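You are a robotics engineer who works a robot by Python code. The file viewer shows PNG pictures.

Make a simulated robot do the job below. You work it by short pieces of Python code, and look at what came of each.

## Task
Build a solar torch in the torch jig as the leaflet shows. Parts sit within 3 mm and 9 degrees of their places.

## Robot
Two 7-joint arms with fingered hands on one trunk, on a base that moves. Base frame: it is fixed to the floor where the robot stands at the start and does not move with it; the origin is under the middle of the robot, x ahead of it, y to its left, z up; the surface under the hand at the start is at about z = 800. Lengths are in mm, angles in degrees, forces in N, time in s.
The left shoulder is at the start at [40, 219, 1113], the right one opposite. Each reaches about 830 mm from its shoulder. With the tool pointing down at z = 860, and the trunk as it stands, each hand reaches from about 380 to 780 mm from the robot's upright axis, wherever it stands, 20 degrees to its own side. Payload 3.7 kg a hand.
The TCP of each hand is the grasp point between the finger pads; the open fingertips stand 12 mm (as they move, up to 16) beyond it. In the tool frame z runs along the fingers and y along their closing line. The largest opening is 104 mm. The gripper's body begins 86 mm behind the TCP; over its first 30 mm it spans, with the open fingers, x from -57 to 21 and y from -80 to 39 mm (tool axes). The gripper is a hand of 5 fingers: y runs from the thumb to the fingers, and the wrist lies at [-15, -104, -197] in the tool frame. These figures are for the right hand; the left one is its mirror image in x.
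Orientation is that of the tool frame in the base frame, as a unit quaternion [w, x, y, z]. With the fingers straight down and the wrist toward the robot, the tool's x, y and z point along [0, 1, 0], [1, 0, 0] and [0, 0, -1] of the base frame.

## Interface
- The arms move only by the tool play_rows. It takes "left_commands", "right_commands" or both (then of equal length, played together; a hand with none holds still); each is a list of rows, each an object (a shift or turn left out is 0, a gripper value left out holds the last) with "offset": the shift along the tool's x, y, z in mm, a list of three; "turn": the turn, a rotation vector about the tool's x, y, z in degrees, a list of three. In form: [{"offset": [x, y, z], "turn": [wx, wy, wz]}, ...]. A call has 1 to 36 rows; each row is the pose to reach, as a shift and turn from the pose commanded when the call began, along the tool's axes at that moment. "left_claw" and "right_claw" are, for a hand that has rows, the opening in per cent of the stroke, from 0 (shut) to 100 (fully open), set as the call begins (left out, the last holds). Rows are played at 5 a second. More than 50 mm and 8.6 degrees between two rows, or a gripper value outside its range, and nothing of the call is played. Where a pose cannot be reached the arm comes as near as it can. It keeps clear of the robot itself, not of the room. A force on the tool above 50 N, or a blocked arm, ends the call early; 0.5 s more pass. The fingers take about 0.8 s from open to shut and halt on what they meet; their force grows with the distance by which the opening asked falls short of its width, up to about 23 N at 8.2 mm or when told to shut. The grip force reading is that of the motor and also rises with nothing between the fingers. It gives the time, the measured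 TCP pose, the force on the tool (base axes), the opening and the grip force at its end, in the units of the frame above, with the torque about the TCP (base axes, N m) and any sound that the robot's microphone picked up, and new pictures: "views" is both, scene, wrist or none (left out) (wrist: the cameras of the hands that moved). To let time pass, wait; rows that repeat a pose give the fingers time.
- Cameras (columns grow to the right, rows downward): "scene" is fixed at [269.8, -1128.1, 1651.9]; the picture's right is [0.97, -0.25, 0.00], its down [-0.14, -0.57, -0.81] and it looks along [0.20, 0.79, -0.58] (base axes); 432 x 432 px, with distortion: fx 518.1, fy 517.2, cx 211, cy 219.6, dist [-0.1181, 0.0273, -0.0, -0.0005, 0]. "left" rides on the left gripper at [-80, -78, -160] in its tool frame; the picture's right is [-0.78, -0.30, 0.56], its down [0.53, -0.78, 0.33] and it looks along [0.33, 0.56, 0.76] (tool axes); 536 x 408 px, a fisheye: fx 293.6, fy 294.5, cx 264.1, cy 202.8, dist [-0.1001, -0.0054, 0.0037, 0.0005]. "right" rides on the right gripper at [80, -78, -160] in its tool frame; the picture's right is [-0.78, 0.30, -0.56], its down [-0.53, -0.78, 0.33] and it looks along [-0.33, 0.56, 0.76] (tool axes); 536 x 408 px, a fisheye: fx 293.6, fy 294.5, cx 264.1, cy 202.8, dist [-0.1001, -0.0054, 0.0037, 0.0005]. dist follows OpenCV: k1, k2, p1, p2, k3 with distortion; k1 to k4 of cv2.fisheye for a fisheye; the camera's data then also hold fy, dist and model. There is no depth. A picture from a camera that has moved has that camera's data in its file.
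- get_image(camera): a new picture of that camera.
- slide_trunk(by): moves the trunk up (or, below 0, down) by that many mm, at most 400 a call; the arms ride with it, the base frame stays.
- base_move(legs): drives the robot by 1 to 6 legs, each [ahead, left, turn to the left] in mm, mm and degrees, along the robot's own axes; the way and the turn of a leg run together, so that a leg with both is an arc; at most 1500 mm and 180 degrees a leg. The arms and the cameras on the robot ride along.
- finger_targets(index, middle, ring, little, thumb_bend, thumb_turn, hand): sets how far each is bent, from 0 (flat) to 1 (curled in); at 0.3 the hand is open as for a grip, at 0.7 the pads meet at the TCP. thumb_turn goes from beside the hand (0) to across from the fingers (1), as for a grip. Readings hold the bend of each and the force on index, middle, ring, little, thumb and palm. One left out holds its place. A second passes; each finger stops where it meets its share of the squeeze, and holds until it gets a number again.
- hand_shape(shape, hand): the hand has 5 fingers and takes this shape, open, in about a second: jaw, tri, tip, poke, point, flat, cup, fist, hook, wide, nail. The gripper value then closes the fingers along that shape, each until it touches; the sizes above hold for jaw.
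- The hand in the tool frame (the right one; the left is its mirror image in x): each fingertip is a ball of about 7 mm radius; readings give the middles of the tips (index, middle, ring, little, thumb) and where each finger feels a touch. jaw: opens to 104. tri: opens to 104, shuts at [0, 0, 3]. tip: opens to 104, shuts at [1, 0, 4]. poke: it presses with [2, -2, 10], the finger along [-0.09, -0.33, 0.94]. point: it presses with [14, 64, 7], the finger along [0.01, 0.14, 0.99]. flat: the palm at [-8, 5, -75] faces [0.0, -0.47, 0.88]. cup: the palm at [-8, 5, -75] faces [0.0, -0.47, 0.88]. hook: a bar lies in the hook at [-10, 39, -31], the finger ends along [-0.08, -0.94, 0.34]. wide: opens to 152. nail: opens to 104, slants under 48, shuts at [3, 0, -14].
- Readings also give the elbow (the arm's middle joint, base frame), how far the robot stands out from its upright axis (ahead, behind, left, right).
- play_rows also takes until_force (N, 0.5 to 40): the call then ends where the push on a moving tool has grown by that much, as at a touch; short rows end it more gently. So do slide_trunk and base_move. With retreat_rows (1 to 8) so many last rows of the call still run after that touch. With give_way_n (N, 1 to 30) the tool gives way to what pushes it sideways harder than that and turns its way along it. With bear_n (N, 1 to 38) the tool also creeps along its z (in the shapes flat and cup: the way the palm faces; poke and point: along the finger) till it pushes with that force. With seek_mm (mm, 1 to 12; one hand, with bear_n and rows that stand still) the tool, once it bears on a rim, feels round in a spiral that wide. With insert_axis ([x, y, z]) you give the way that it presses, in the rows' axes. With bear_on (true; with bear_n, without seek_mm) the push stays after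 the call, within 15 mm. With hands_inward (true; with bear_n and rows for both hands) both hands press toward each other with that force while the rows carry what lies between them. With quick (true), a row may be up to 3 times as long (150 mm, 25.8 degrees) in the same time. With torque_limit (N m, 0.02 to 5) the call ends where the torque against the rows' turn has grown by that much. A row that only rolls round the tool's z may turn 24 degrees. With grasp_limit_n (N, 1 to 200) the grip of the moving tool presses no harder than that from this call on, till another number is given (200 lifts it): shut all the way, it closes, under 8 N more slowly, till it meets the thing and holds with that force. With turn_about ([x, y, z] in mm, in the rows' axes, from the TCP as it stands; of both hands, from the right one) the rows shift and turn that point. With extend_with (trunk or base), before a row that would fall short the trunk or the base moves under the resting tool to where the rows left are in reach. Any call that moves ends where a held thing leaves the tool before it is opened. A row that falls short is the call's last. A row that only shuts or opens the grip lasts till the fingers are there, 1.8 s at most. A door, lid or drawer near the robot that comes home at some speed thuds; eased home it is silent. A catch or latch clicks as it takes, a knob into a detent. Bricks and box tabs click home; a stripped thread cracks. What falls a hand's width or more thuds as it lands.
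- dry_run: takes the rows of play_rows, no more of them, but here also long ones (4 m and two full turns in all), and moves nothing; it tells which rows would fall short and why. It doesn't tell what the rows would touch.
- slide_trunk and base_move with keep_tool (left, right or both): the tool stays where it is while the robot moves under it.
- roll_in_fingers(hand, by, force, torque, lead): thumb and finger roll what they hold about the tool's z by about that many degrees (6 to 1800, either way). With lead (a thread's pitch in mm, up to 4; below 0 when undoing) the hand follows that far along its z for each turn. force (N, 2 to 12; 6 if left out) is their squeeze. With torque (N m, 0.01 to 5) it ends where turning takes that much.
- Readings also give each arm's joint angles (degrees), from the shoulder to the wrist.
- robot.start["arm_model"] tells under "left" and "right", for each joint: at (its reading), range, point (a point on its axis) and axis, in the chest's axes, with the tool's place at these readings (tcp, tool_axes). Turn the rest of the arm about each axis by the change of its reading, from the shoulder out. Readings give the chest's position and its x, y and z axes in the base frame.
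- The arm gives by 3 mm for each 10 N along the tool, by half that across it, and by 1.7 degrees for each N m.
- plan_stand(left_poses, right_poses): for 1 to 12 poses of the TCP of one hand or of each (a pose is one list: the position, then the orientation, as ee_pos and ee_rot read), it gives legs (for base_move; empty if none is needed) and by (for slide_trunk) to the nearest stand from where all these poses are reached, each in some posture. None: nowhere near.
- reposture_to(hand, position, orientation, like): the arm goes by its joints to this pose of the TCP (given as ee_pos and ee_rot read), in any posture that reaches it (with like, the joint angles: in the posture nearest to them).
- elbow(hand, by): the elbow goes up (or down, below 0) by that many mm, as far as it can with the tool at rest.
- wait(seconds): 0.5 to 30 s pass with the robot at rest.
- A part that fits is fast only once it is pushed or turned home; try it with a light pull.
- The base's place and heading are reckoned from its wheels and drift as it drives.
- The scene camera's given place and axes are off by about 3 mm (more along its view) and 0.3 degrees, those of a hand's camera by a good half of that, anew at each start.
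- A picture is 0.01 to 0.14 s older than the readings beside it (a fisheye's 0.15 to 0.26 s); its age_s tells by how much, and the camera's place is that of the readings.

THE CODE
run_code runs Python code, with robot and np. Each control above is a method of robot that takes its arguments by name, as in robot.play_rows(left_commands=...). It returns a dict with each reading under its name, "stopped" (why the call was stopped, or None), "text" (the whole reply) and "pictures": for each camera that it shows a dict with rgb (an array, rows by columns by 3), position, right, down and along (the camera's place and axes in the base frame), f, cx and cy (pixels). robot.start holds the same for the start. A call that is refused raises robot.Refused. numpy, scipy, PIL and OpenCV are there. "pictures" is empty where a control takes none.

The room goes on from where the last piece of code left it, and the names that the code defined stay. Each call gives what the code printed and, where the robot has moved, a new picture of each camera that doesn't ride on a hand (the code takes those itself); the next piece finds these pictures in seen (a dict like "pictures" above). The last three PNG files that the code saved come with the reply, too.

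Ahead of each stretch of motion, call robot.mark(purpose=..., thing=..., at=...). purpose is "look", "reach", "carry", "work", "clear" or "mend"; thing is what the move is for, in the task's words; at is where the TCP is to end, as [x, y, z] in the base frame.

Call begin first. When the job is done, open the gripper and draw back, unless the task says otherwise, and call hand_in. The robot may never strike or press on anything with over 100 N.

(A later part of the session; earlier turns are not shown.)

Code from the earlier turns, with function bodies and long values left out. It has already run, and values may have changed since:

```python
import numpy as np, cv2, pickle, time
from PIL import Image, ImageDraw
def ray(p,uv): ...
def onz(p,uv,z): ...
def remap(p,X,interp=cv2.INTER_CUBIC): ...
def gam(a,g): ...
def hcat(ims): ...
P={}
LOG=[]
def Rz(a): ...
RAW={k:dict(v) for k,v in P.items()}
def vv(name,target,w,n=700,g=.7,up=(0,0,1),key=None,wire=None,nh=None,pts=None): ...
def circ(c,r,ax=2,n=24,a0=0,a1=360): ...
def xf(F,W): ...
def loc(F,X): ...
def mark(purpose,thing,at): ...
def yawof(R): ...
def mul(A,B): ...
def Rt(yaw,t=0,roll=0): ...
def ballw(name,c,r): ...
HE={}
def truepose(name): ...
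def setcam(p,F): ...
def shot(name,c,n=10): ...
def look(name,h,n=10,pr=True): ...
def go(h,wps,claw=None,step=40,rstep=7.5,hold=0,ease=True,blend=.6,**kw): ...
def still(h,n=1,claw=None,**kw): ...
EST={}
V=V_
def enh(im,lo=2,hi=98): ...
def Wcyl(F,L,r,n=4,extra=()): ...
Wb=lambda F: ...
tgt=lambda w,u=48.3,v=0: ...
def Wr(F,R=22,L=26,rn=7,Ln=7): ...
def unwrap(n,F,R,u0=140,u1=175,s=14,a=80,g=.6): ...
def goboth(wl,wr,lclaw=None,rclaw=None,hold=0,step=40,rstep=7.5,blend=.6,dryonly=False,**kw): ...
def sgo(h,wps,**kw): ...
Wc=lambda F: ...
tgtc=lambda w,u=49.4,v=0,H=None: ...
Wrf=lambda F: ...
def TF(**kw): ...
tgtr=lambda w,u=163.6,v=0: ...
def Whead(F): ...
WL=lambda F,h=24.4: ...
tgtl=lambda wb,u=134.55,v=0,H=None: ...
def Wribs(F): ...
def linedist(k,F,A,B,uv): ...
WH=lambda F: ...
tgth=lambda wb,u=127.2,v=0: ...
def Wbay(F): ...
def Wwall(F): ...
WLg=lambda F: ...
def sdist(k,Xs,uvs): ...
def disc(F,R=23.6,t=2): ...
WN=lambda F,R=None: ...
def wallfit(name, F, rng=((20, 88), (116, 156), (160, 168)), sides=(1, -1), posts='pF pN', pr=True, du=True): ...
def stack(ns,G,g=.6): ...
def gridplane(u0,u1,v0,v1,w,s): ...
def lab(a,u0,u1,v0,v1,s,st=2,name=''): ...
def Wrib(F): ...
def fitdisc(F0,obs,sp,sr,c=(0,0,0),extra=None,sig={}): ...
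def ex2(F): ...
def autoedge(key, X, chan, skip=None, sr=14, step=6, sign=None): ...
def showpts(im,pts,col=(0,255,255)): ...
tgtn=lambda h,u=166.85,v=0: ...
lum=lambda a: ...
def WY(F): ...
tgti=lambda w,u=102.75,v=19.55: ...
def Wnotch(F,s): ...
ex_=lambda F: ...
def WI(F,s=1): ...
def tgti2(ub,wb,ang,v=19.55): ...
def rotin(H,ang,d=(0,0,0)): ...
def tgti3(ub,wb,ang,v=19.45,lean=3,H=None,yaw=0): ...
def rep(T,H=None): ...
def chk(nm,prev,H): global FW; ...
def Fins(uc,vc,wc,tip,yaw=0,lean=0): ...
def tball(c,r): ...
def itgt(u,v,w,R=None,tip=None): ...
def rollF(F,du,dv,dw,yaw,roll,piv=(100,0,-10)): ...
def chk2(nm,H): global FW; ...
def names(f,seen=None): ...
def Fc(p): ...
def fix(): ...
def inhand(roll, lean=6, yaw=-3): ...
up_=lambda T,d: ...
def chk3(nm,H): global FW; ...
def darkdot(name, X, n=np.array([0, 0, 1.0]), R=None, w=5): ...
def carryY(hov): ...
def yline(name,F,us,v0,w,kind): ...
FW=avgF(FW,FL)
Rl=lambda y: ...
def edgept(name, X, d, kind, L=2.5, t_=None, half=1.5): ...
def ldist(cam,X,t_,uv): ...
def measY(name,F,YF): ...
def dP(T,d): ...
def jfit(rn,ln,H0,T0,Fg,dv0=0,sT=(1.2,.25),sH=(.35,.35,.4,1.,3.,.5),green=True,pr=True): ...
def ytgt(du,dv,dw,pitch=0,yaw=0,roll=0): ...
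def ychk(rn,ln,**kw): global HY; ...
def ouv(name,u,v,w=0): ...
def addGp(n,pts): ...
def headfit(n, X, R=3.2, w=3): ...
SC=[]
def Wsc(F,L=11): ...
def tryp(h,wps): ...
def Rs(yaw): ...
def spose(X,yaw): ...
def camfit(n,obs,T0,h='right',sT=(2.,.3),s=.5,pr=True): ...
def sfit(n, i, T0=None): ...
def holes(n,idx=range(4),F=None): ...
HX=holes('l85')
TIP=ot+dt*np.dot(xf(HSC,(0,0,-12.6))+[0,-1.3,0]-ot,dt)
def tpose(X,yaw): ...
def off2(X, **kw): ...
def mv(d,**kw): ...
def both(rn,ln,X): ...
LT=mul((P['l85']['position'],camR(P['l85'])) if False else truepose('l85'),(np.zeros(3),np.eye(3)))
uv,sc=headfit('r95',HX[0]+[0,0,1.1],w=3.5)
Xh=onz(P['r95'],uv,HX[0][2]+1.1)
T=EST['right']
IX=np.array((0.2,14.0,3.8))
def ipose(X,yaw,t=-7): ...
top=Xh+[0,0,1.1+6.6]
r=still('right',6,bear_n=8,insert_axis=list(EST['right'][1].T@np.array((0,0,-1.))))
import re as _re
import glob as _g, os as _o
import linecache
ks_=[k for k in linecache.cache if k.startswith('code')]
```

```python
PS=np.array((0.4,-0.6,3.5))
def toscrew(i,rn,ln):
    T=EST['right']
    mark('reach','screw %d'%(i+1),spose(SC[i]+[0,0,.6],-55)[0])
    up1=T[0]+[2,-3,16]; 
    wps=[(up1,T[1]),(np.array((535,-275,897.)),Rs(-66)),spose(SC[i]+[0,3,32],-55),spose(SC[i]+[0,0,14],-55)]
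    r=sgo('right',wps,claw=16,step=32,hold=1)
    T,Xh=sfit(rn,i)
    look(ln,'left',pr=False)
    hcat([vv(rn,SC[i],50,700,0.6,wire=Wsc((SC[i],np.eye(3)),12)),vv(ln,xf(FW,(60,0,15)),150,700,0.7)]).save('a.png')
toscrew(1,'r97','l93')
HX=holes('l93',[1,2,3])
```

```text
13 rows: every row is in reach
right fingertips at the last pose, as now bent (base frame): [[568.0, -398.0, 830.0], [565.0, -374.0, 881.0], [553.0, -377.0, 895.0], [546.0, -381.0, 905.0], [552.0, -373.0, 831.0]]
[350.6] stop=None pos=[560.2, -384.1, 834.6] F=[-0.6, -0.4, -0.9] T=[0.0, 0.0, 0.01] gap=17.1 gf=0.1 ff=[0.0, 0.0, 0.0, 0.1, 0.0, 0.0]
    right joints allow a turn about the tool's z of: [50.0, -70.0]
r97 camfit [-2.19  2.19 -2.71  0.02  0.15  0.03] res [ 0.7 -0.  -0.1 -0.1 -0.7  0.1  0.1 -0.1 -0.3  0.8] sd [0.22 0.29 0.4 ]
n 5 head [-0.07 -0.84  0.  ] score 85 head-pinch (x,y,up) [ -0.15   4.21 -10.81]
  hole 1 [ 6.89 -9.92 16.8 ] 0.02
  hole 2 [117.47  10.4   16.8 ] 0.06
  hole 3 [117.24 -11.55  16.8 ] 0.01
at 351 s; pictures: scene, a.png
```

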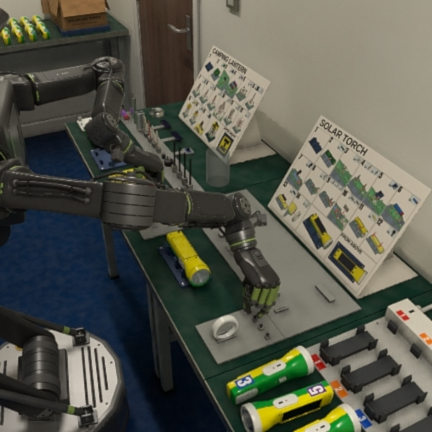

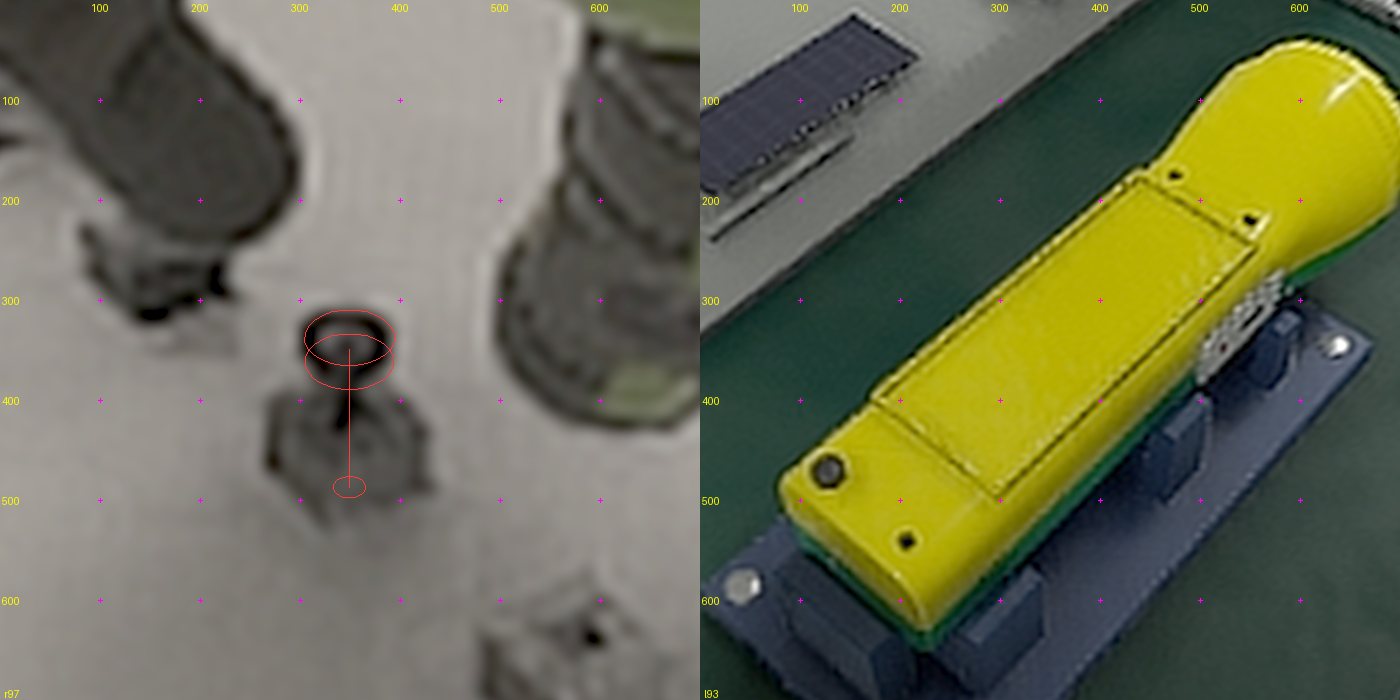

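```python
def down_to(i,d,rn):
    r=sgo('right',[spose(SC[i]+np.array(d)+[0,0,0.5],-55)],step=6)
    T,Xh=sfit(rn,i)
    tp=xf(T,np.array(RAW[rn]['st']['right_fingertips'])[[0,4]])
    vv(rn,SC[i],50,700,0.6,wire=Wsc((SC[i],np.eye(3)),12)+[ballw(rn,c,6.8) for c in tp]).save('a.png'); return Xh
Xh=down_to(1,(-0.2,-0.6,0),'r98')
```

```text
4 rows: every row is in reach
right fingertips at the last pose, as now bent (base frame): [[572.0, -400.0, 821.0], [567.0, -377.0, 871.0], [555.0, -381.0, 885.0], [548.0, -384.0, 894.0], [553.0, -375.0, 820.0]]
[351.7] stop=None pos=[562.3, -386.7, 825.5] F=[0.5, 0.0, -0.3] T=[0.01, 0.01, 0.04] gap=17.1 gf=0.1 ff=[0.1, 0.0, 0.0, 0.0, 0.0, 0.0]
    right joints allow a turn about the tool's z of: [50.0, -70.0]
r98 camfit [ 0.56  0.17  0.78 -0.   -0.05 -0.1 ] res [ 0.4  0.2  0.1 -0.2 -0.5 -0.1  0.2 -0.3 -0.5  0.5] sd [0.22 0.27 0.38]
n 5 head [-0.42 -0.96  0.  ] score 77 head-pinch (x,y,up) [-1.19  0.14 -1.32]
at 352 s; pictures: scene, a.png
```

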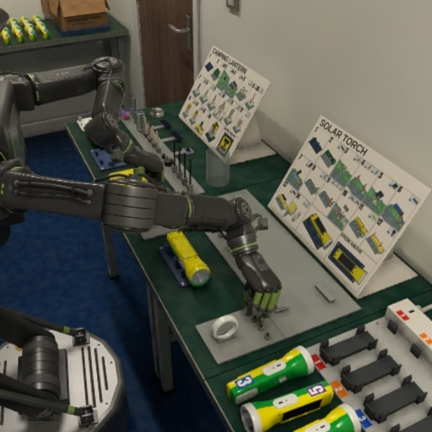

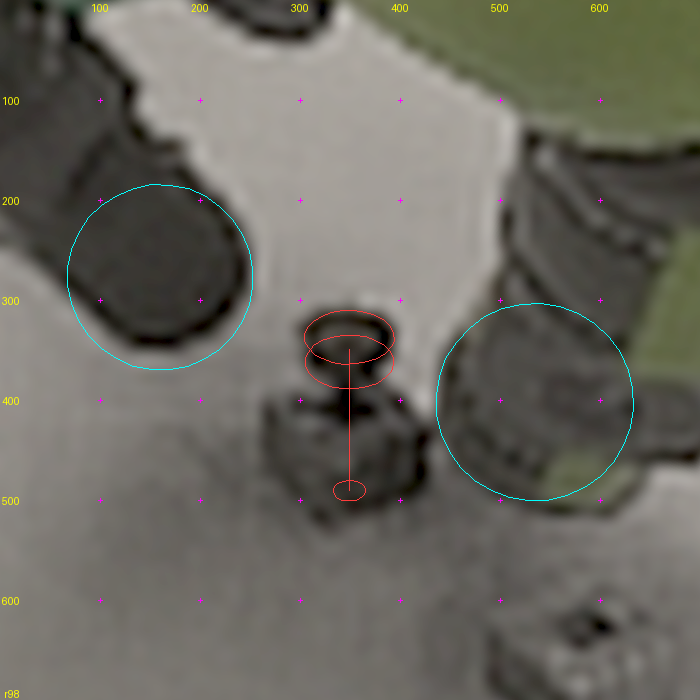

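```python
def pinch_carry(i,Xh,hi,yaw,rn,ln,corr=True):
    if corr: r=go('right',[spose(Xh+[0,0,0.4],-55)],step=6)
    r=still('right',1,claw=0,grasp_limit_n=4)
    if not(1.8<r['right_finger_gap']<4.6): raise RuntimeError('pinch?')
    T=EST['right']; hv_=tpose(HX[hi]+[0,0,5],yaw)
    mark('carry','screw %d'%(i+1),tpose(HX[hi]+[0,0,-3],yaw)[0])
    r=sgo('right',[(T[0]+[0,0,9],T[1],6),(T[0]+[-3,8,34],T[1],20),(np.array((532,-280,897.)),Rs(-55+(yaw+55)*.4),32),(hv_[0]+[2,-6,19],hv_[1],32),(hv_[0]+[0,0,9],hv_[1],8),(*hv_,5)],step=32,hold=1,blend=.4)
    look(rn,'right'); look(ln,'left',pr=False)
    global LT; LT=truepose(ln)
    hcat([enh(vv(n,HX[hi]+[0,0,3],24,720,0.8),1,99) for n in(rn,ln)]).save('a.png')
    hcat([vv(n,HX[hi]+[0,0,6],50,720,0.6,key='w'+n) for n in(rn,ln)]).save('b.png')
pinch_carry(1,Xh,1,-90,'r99','l94')
```

```text
[352.1] stop=None pos=[562.3, -388.2, 822.8] F=[-0.6, -0.4, 0.3] T=[0.01, 0.0, 0.01] gap=17.1 gf=0.1 ff=[0.0, 0.1, 0.0, 0.1, 0.0, 0.0]
    right joints allow a turn about the tool's z of: [50.0, -70.0]
[353.4] stop=None pos=[562.1, -388.3, 823.0] F=[-0.7, -0.4, 0.6] T=[-0.01, 0.0, 0.01] gap=1.2 gf=3.5 ff=[3.1, 0.0, 0.0, 0.0, 3.8, 0.0]
    right joints allow a turn about the tool's z of: [50.0, -70.0]
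   tips [1.5, 8.8, 3.5] [0.0, -9.3, 3.0] touch [[1.7, 4.7, 3.4], None, None, None, [1.3, -3.2, 3.0]] meanF [-0.22, -0.02, 0.58]
Traceback (most recent call last):
  File "code324", line 12, in <module>
    pinch_carry(1,Xh,1,-90,'r99','l94')
    ~~~~~~~~~~~^^^^^^^^^^^^^^^^^^^^^^^^
  File "code324", line 4, in pinch_carry
    if not(1.8<r['right_finger_gap']<4.6): raise RuntimeError('pinch?')
                                           ^^^^^^^^^^^^^^^^^^^^^^^^^^^^
RuntimeError: pinch?
at 353 s; pictures: scene
```

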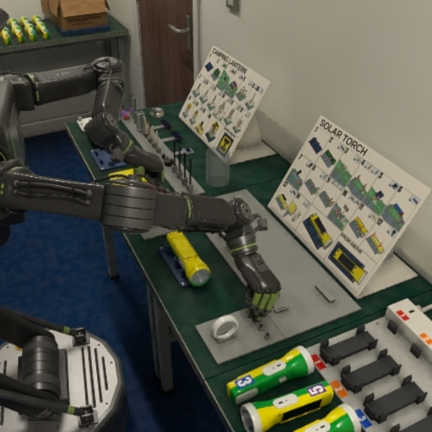

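```python
T,Xh2=sfit('r99',1)
tp=xf(T,np.array(RAW['r99']['st']['right_fingertips'])[[0,4]])
hcat([vv('r99',SC[1],40,700,0.55,wire=Wsc((SC[1],np.eye(3)),12)+[ballw('r99',c,6.8) for c in tp]),enh(vv('r99',SC[1],40,700,0.55),1,90)]).save('a.png')
```

```text
r99 camfit [-0.31 -1.01  0.39  0.   -0.06 -0.01] res [ 3.  -2.1 -0.  -0.2 -0.1  0.2  0.   0.2 -0.8  1. ] sd [0.24 0.28 0.45]
n 5 head [ 1.02 -2.72  0.  ] score 17 head-pinch (x,y,up) [ 0.81  1.64 -0.52]
at 353 s; pictures: a.png
```

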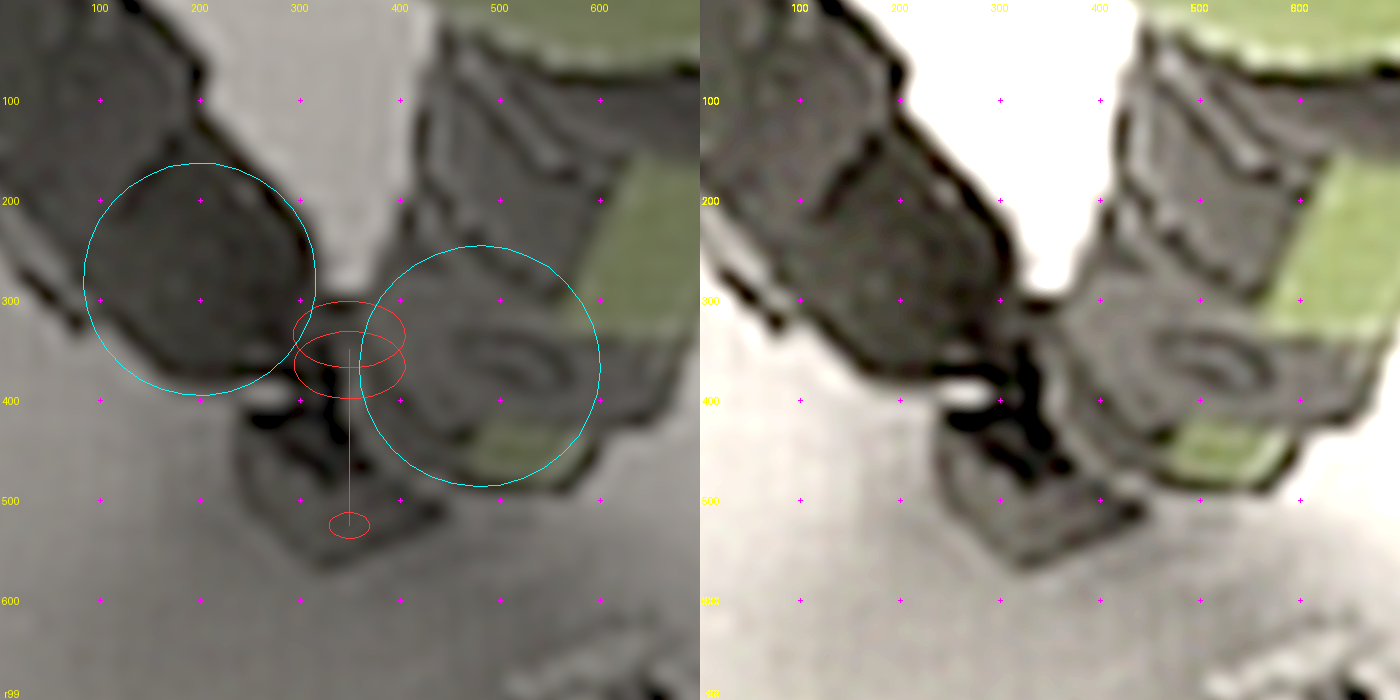

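```python
def liftscrew(i,hi,yaw,rn):
    T=EST['right']; mark('carry','screw %d'%(i+1),tpose(HX[hi]+[0,0,-3],yaw)[0])
    r=sgo('right',[(T[0]+[0,0,8],T[1]),(T[0]+[-2,4,30],T[1])],step=8,blend=.2)
    shot(rn,'right'); P[rn]=setcam(P[rn],mul(EST['right'],HE['right']))
    X=xf(EST['right'],TIP); w=[np.array([X,X+[0,0,12]]),circ(X,1.)]
    hcat([vv(rn,X+[0,0,7],40,700,0.55,wire=w),enh(vv(rn,X+[0,0,7],40,700,0.55),1,99)]).save('a.png')
    print(r['right_fingertips'][0],r['right_fingertips'][4],r.get('right_touch'))
liftscrew(1,1,-90,'r100')
```

```text
6 rows: every row is in reach
right fingertips at the last pose, as now bent (base frame): [[565.0, -392.0, 850.0], [565.0, -373.0, 905.0], [554.0, -376.0, 916.0], [546.0, -380.0, 927.0], [554.0, -378.0, 850.0]]
[354.9] stop=None pos=[560.0, -384.4, 853.6] F=[0.4, 0.0, -0.2] T=[-0.01, 0.02, -0.02] gap=0.9 gf=2.4 ff=[3.6, 0.0, 0.0, 0.1, 3.9, 0.1]
    right joints allow a turn about the tool's z of: [50.0, -70.0]
[1.1, 7.7, 4.9] [0.0, -9.3, 3.0] [[1.2, 2.7, 3.8], None, None, None, [2.2, -2.8, 3.2]]
at 355 s; pictures: scene, a.png
```

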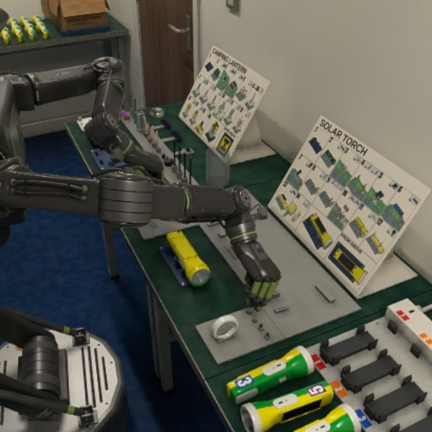

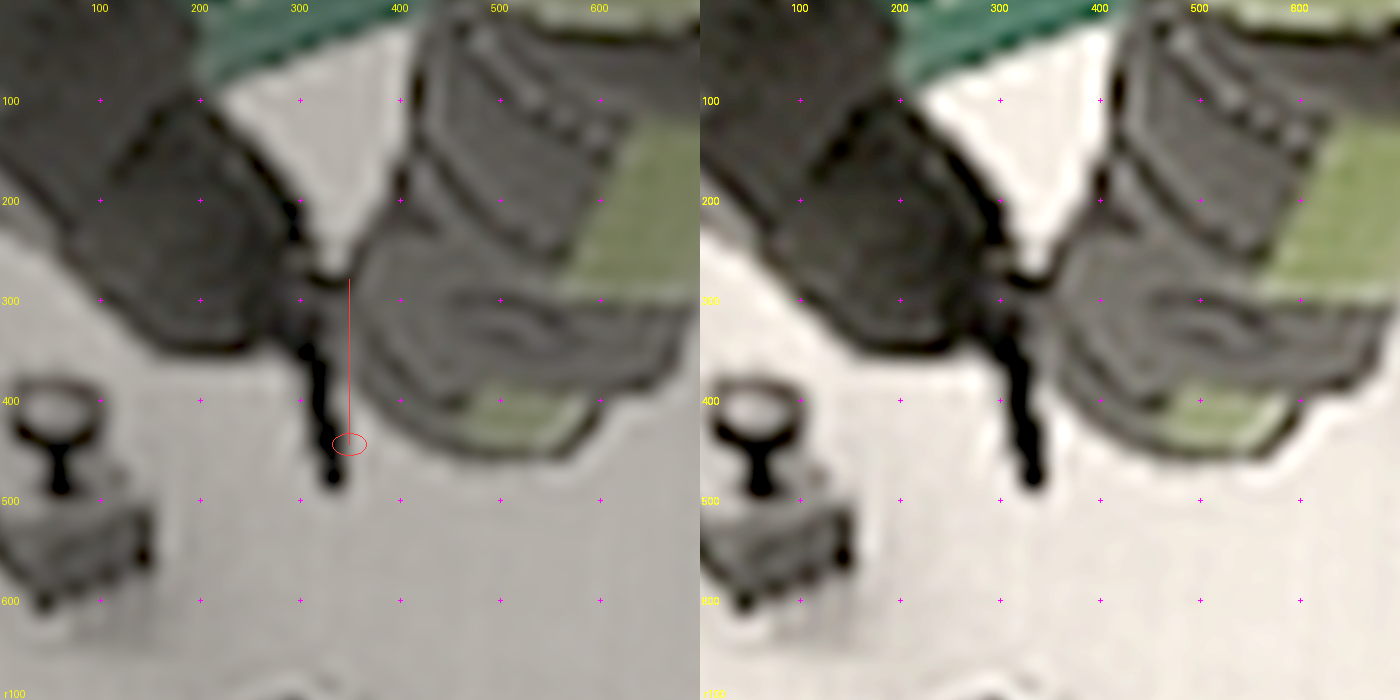

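```python
TIP0=TIP.copy()
def settip(n,px,guess):
    global TIP
    T=EST['right']; ot=loc(T,P[n]['position']); dt=T[1].T@ray(V[n],np.array(px,float)); dt/=np.linalg.norm(dt)
    TIP=ot+dt*np.dot(guess-ot,dt); print('TIP',TIP)
def carry(hi,yaw,rn,ln,hh=5.5):
    global LT
    hv_=tpose(HX[hi]+[0,0,hh],yaw)
    r=sgo('right',[(np.array((532,-280,897.)),Rs(-55+(yaw+55)*.4),34),(hv_[0]+[2,-6,19],hv_[1],34),(hv_[0]+[0,0,9],hv_[1],9),(*hv_,5)],step=34,hold=1,blend=.4)
    look(rn,'right'); look(ln,'left',pr=False); LT=truepose(ln)
    hcat([enh(vv(n,HX[hi]+[0,0,3],24,720,0.8),1,99) for n in(rn,ln)]).save('a.png')
    hcat([vv(n,HX[hi]+[0,0,6],50,720,0.6,key='w'+n) for n in(rn,ln)]).save('b.png')
settip('r100',(333,480),TIP0+np.array((2.4,0,0)))
carry(1,-90,'r101','l95')
```

```text
TIP [ 6.4  -1.6  15.25]
14 rows: every row is in reach
right fingertips at the last pose, as now bent (base frame): [[432.0, -109.0, 876.0], [444.0, -94.0, 932.0], [432.0, -91.0, 945.0], [424.0, -90.0, 954.0], [431.0, -92.0, 877.0]]
[358.6] stop=None pos=[433.2, -100.1, 878.9] F=[-0.2, 0.3, -0.7] T=[0.0, -0.03, 0.0] gap=0.0 gf=2.9 ff=[3.7, 0.0, 0.0, 0.0, 3.8, 0.0]
    right joints allow a turn about the tool's z of: [40.0, -140.0]
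r101 10 before 1.12 after 0.64 [-0.59  0.72 -0.3  -0.07  0.05 -0.03]
  true [ 431.77 -102.01  880.88] bias [-1.43 -1.91  1.98] yaw -89.8 bolts 3
at 359 s; pictures: scene, a.png, b.png
```

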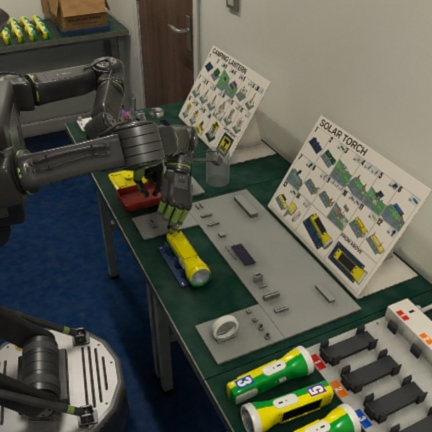

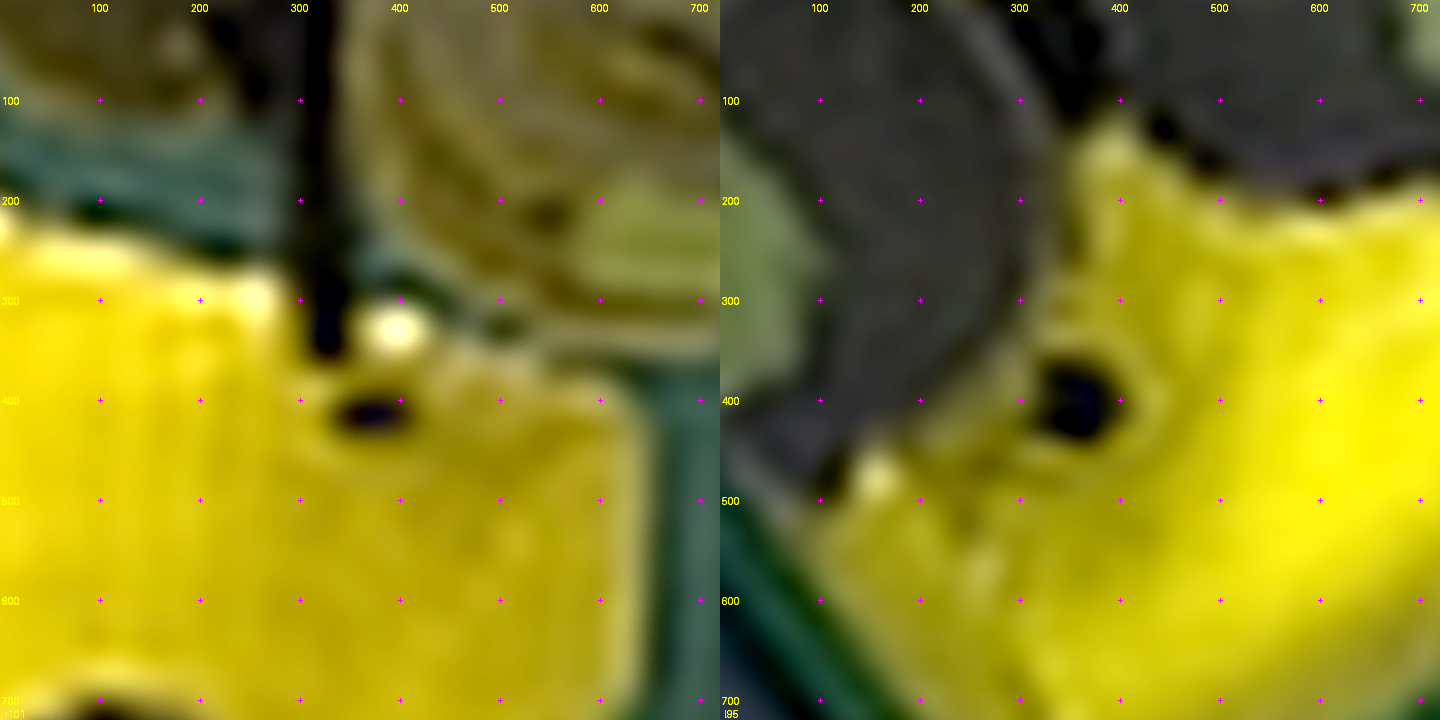

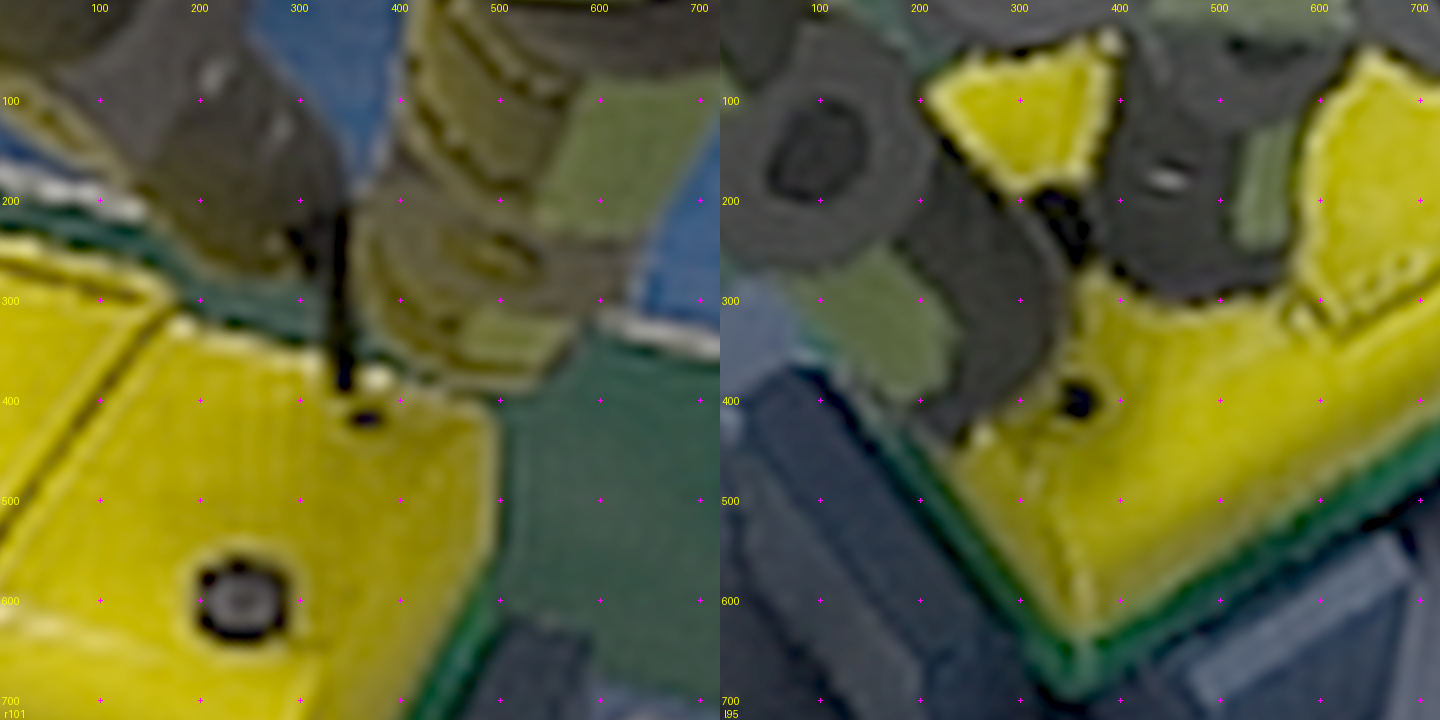

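```python
dx=off2(HX[1],r101=((328,345),(372,414)),l95=((338,252),(360,402)))
dx2=off2(HX[1],r101=((328,345),(372,414)),l95=((345,290),(360,402)))
T=EST['right']; print('tip in tool',loc(T,HX[1]+dx),loc(T,HX[1]+dx2))
print(r['right_fingertips'][0],r['right_fingertips'][4],r.get('right_touch'))
def Wsh(X,L=12): return [np.array([X,X+[0,0,L]]),circ(X,1.),circ(X+[0,0,L],3.2),circ(X+[0,0,L+2.2],3.2)]
hcat([enh(vv(n,HX[1]+[0,0,10],30,750,0.5,key='w'+n),0.5,80) for n in('r101','l95')]).save('a.png')
hcat([enh(vv(n,HX[1]+[0,0,10],30,750,0.5,key='w'+n,wire=Wsh(HX[1]+dx)),0.5,80) for n in('r101','l95')]).save('b.png')
```

```text
tip-hole base [ 2.87 -0.27  5.2 ] uvw [0.8  2.76 5.2 ] res px [-7.7 -3.6 -6.2  5.8] sd [0.09 0.08 0.12]
tip-hole base [ 2.02 -0.42  4.32] uvw [0.79 1.9  4.32] res px [ 1.7  0.8  1.4 -1.3] sd [0.09 0.08 0.12]
tip in tool [ 8.72 -1.02 14.03] [ 8.27 -0.91 15.18]
[0.9, 15.4, 4.9] [0.1, -15.5, 3.1] [[3.1, 16.1, 11.5], None, None, None, None]
at 359 s; pictures: a.png, b.png
```

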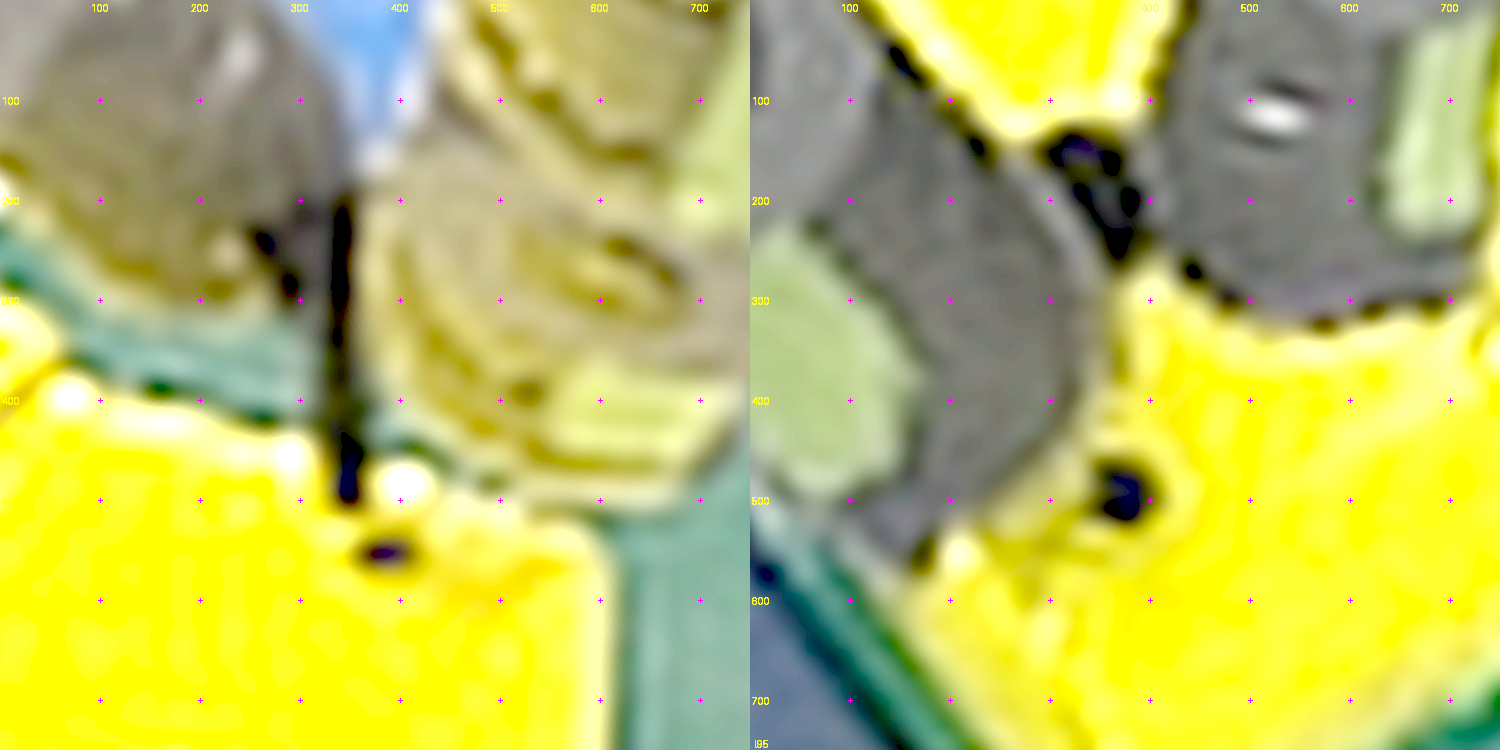

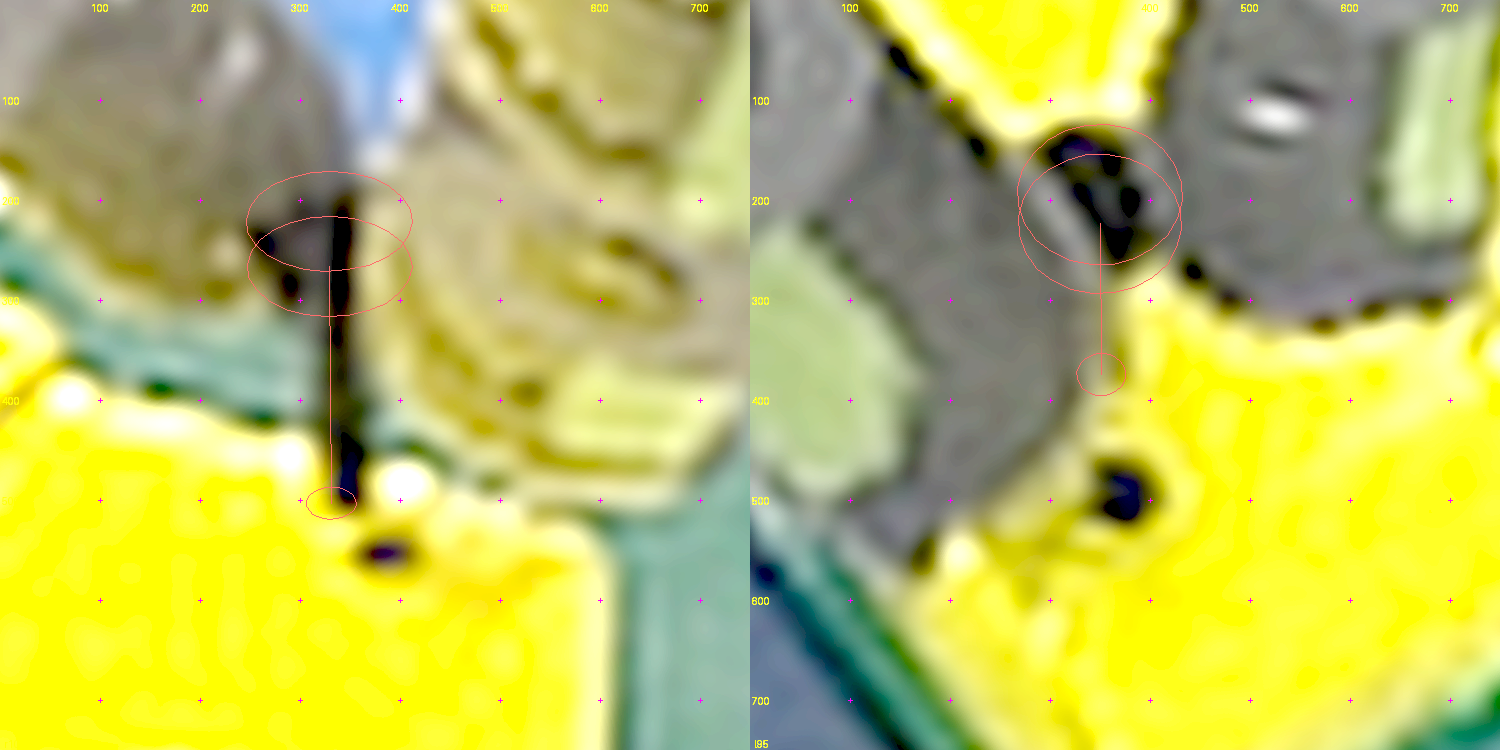

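```python
r=mv([-2.7,0.25,-2.6],step=4,hold=1)
print(r['right_fingertips'][0],r['right_fingertips'][4],r.get('right_touch'))
both('r102','l96',HX[1])
hcat([enh(vv(n,HX[1]+[0,0,7],30,750,0.5,key='w'+n),0.5,85) for n in('r102','l96')]).save('b.png')
```

```text
[359.1] stop=None pos=[428.8, -99.8, 878.1] F=[-0.6, 0.9, -0.3] T=[0.02, 0.01, 0.01] gap=0.0 gf=3.1 ff=[3.6, 0.0, 0.1, 0.1, 3.9, 0.0]
    right joints allow a turn about the tool's z of: [50.0, -140.0]
[1.1, 7.7, 4.9] [1.0, -9.4, 4.8] [[3.7, 3.2, 3.4], None, None, None, [2.4, -3.3, 4.8]]
at 359 s; pictures: scene, a.png, b.png
```

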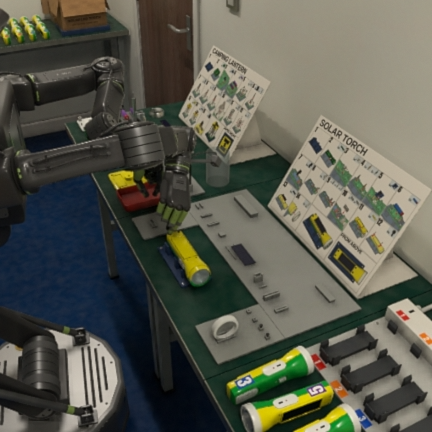

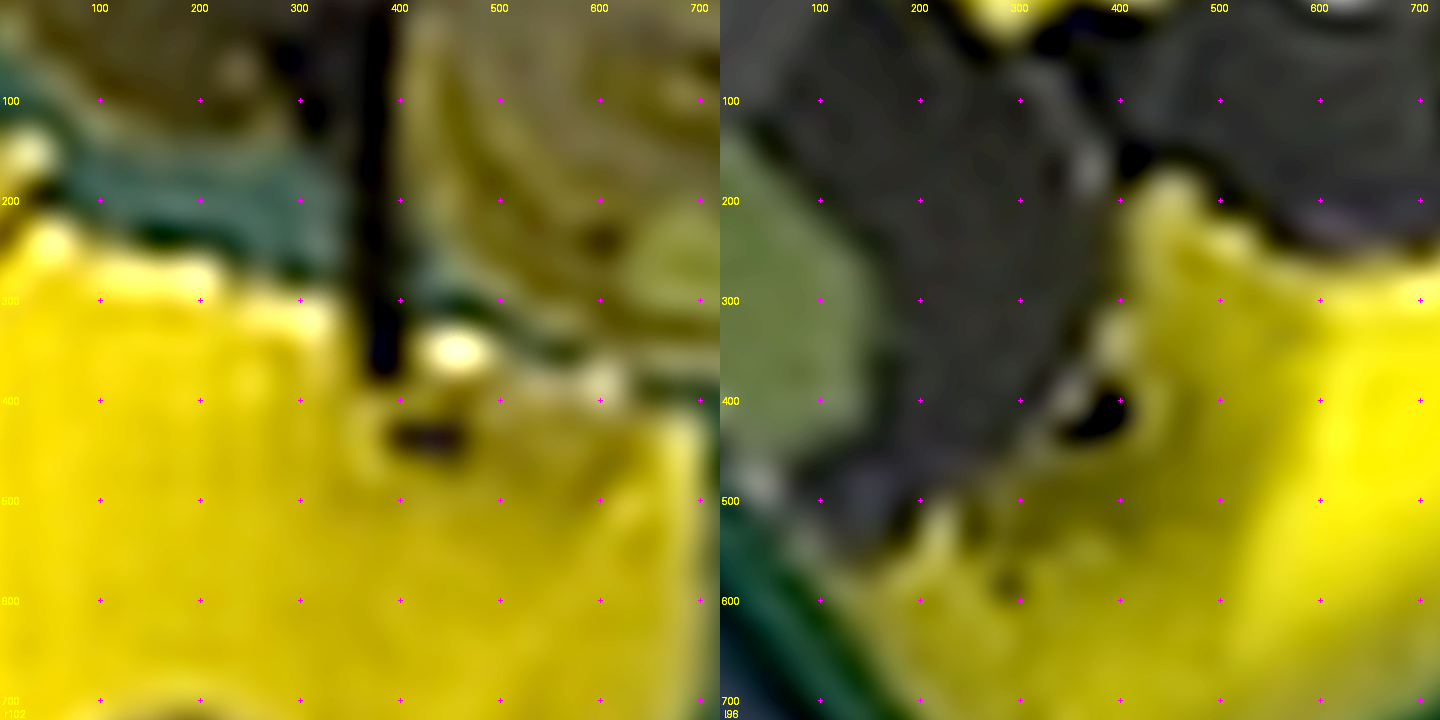

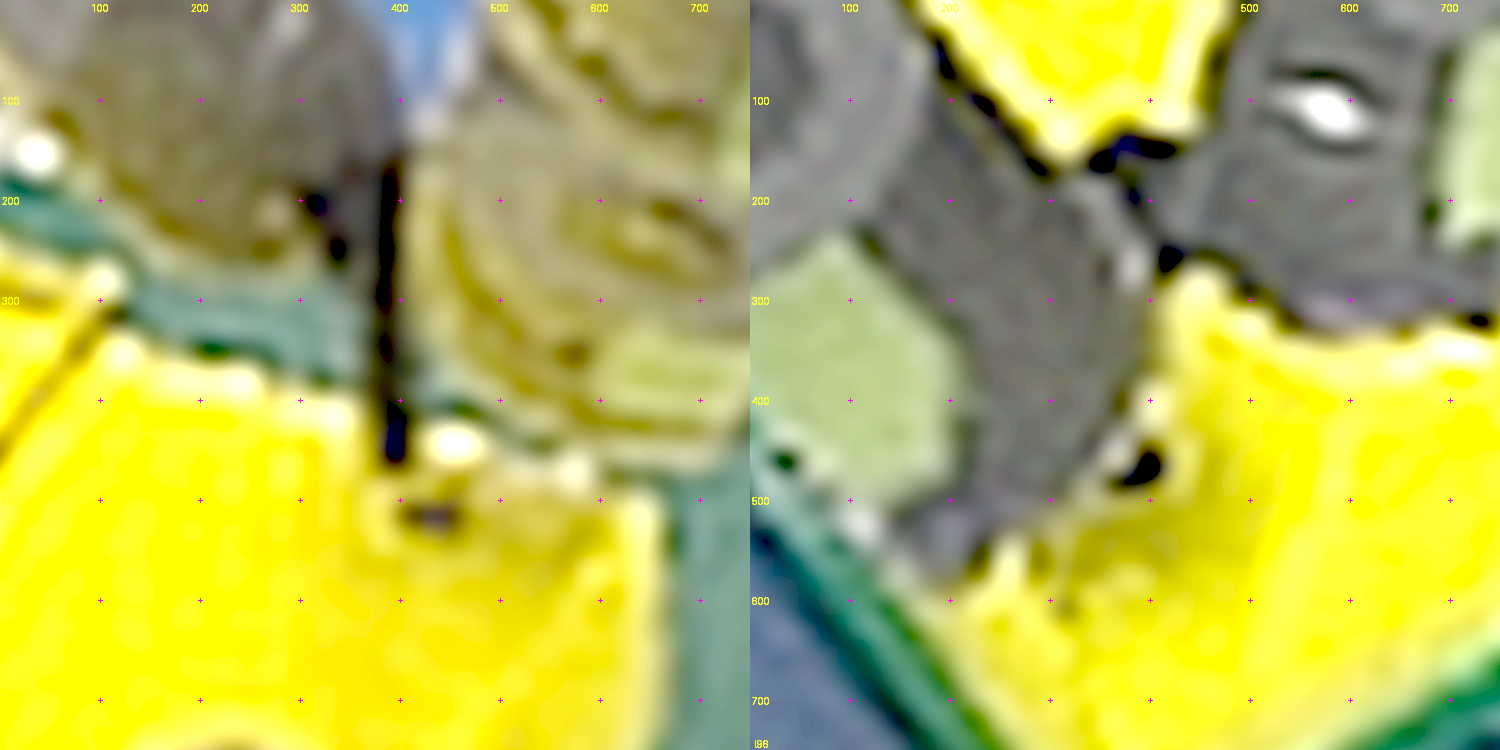

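```python
def track(a,b,X,rects,w=24,n=720):
    A=np.array(vv(a,X,w,n,0.6,key='ta',nh=None)).astype(np.float32); B=np.array(vv(b,X,w,n,0.6,key='tb')).astype(np.float32); out=[]
    for (x0,y0,x1,y1) in rects:
        m=cv2.matchTemplate(B,A[y0:y1,x0:x1],cv2.TM_CCOEFF_NORMED); j=np.unravel_index(m.argmax(),m.shape); out.append((j[1]-x0,j[0]-y0,round(float(m.max()),2)))
    return out
def vraw(n,X,w,N):
    cam=P[n]; a=X-cam['position']; a/=np.linalg.norm(a); e1=np.cross(a,[0,0,1.]); e1/=np.linalg.norm(e1); e2=np.cross(a,e1)
    c=(np.arange(N)-N/2)*w/N; U,W=np.meshgrid(c,c); return remap(cam,X+U[...,None]*e1+W[...,None]*e2,cv2.INTER_LANCZOS4).astype(np.float32)
def track(a,b,X,rects,w=60,N=600):
    A=vraw(a,X,w,N); B=vraw(b,X,w,N); out=[]
    for (x0,y0,x1,y1) in rects:
        m=cv2.matchTemplate(B,A[y0:y1,x0:x1],cv2.TM_CCOEFF_NORMED); j=np.unravel_index(m.argmax(),m.shape); out.append(((j[1]-x0)*w/N,(j[0]-y0)*w/N,round(float(m.max()),2)))
    return out
Xc=HX[1]+[0,0,3]
print(track('l95','l96',Xc,[(130,200,270,330),(330,130,480,250),(220,440,400,560)]))
hcat([Image.fromarray(gam(np.clip(vraw(n,Xc,60,600),0,255).astype(np.uint8),.6)) for n in('l95','l96')]).save('a.png')
dx=off2(HX[1],r102=((385,360),(428,438)),l96=((398,300),(378,408)))
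dx=off2(HX[1],r102=((385,360),(428,438)),l96=((408,320),(378,408)))
```

```text
[(np.float64(2.0), np.float64(2.0), 0.91), (np.float64(2.1), np.float64(1.8), 0.93), (np.float64(0.0), np.float64(0.1), 0.99)]
tip-hole base [ 1.37 -1.14  4.07] uvw [1.38 1.13 4.07] res px [-7.5 -3.6 -6.   5.8] sd [0.09 0.08 0.12]
tip-hole base [ 0.84 -1.36  3.53] uvw [1.5  0.57 3.53] res px [-4.6 -2.2 -3.7  3.5] sd [0.09 0.08 0.12]
at 359 s; pictures: a.png
```

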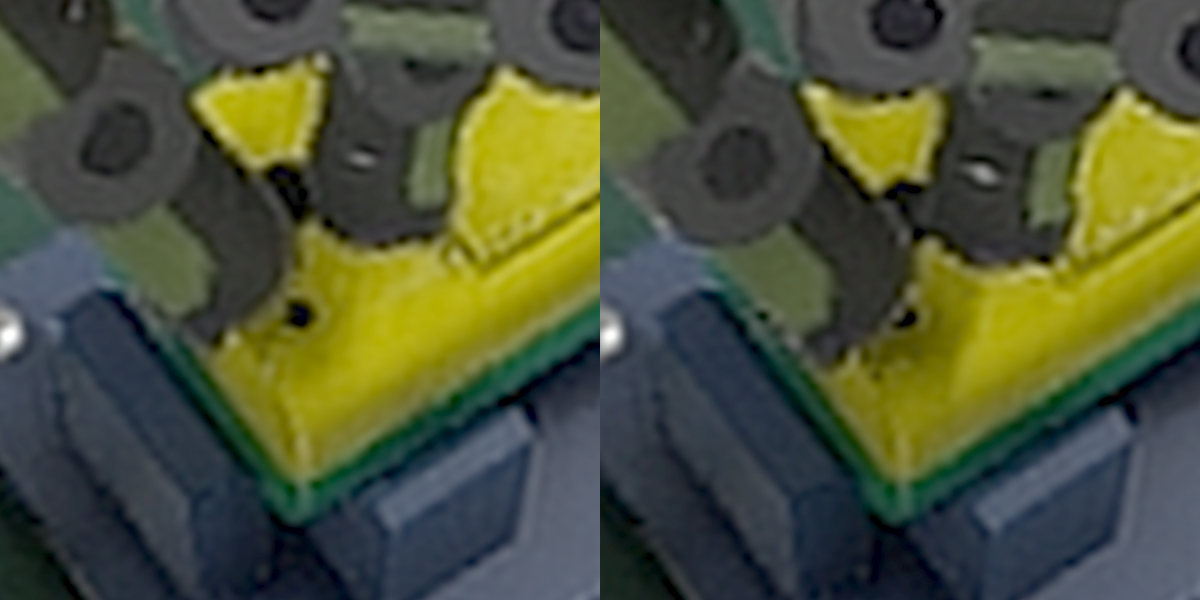

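```python
dx=off2(HX[1],r102=((385,360),(428,438)),l96=((404,315),(361,404)))
T=EST['right']; TIP=np.array((8.6,-1.0,14.6)); Xt=xf(T,TIP)
R_=Rz(-18)@T[1] if Rz(-18).shape==(3,3) else None
print(yawof(R_) if callable(yawof) else None)
tg=Xt-dx+[0,0,2.8]
r=sgo('right',[(tg-R_@TIP,R_)],step=4,hold=1,rstep=8)
print(r['right_fingertips'][0],r['right_fingertips'][4],r.get('right_touch'))
both('r103','l97',HX[1])
hcat([enh(vv(n,HX[1]+[0,0,7],30,750,0.5,key='w'+n),0.5,85) for n in('r103','l97')]).save('b.png')
```

```text
tip-hole base [ 0.69 -1.64  3.39] uvw [1.74 0.37 3.39] res px [-9.1 -4.4 -7.3  7. ] sd [0.09 0.08 0.12]
-107.82622884737063
4 rows: every row is in reach
right fingertips at the last pose, as now bent (base frame): [[426.0, -106.0, 872.0], [442.0, -95.0, 929.0], [432.0, -88.0, 942.0], [424.0, -85.0, 951.0], [431.0, -90.0, 872.0]]
[360.3] stop=None pos=[428.1, -97.7, 877.1] F=[0.1, 0.5, 0.1] T=[-0.01, 0.02, -0.01] gap=0.0 gf=2.8 ff=[3.6, 0.0, 0.0, 0.1, 3.8, 0.0]
    right joints allow a turn about the tool's z of: [200.0, -150.0]
[1.1, 7.7, 4.9] [1.0, -9.4, 4.8] [[2.3, 2.5, 3.5], None, None, None, [2.7, -2.5, 4.6]]
at 360 s; pictures: scene, a.png, b.png
```

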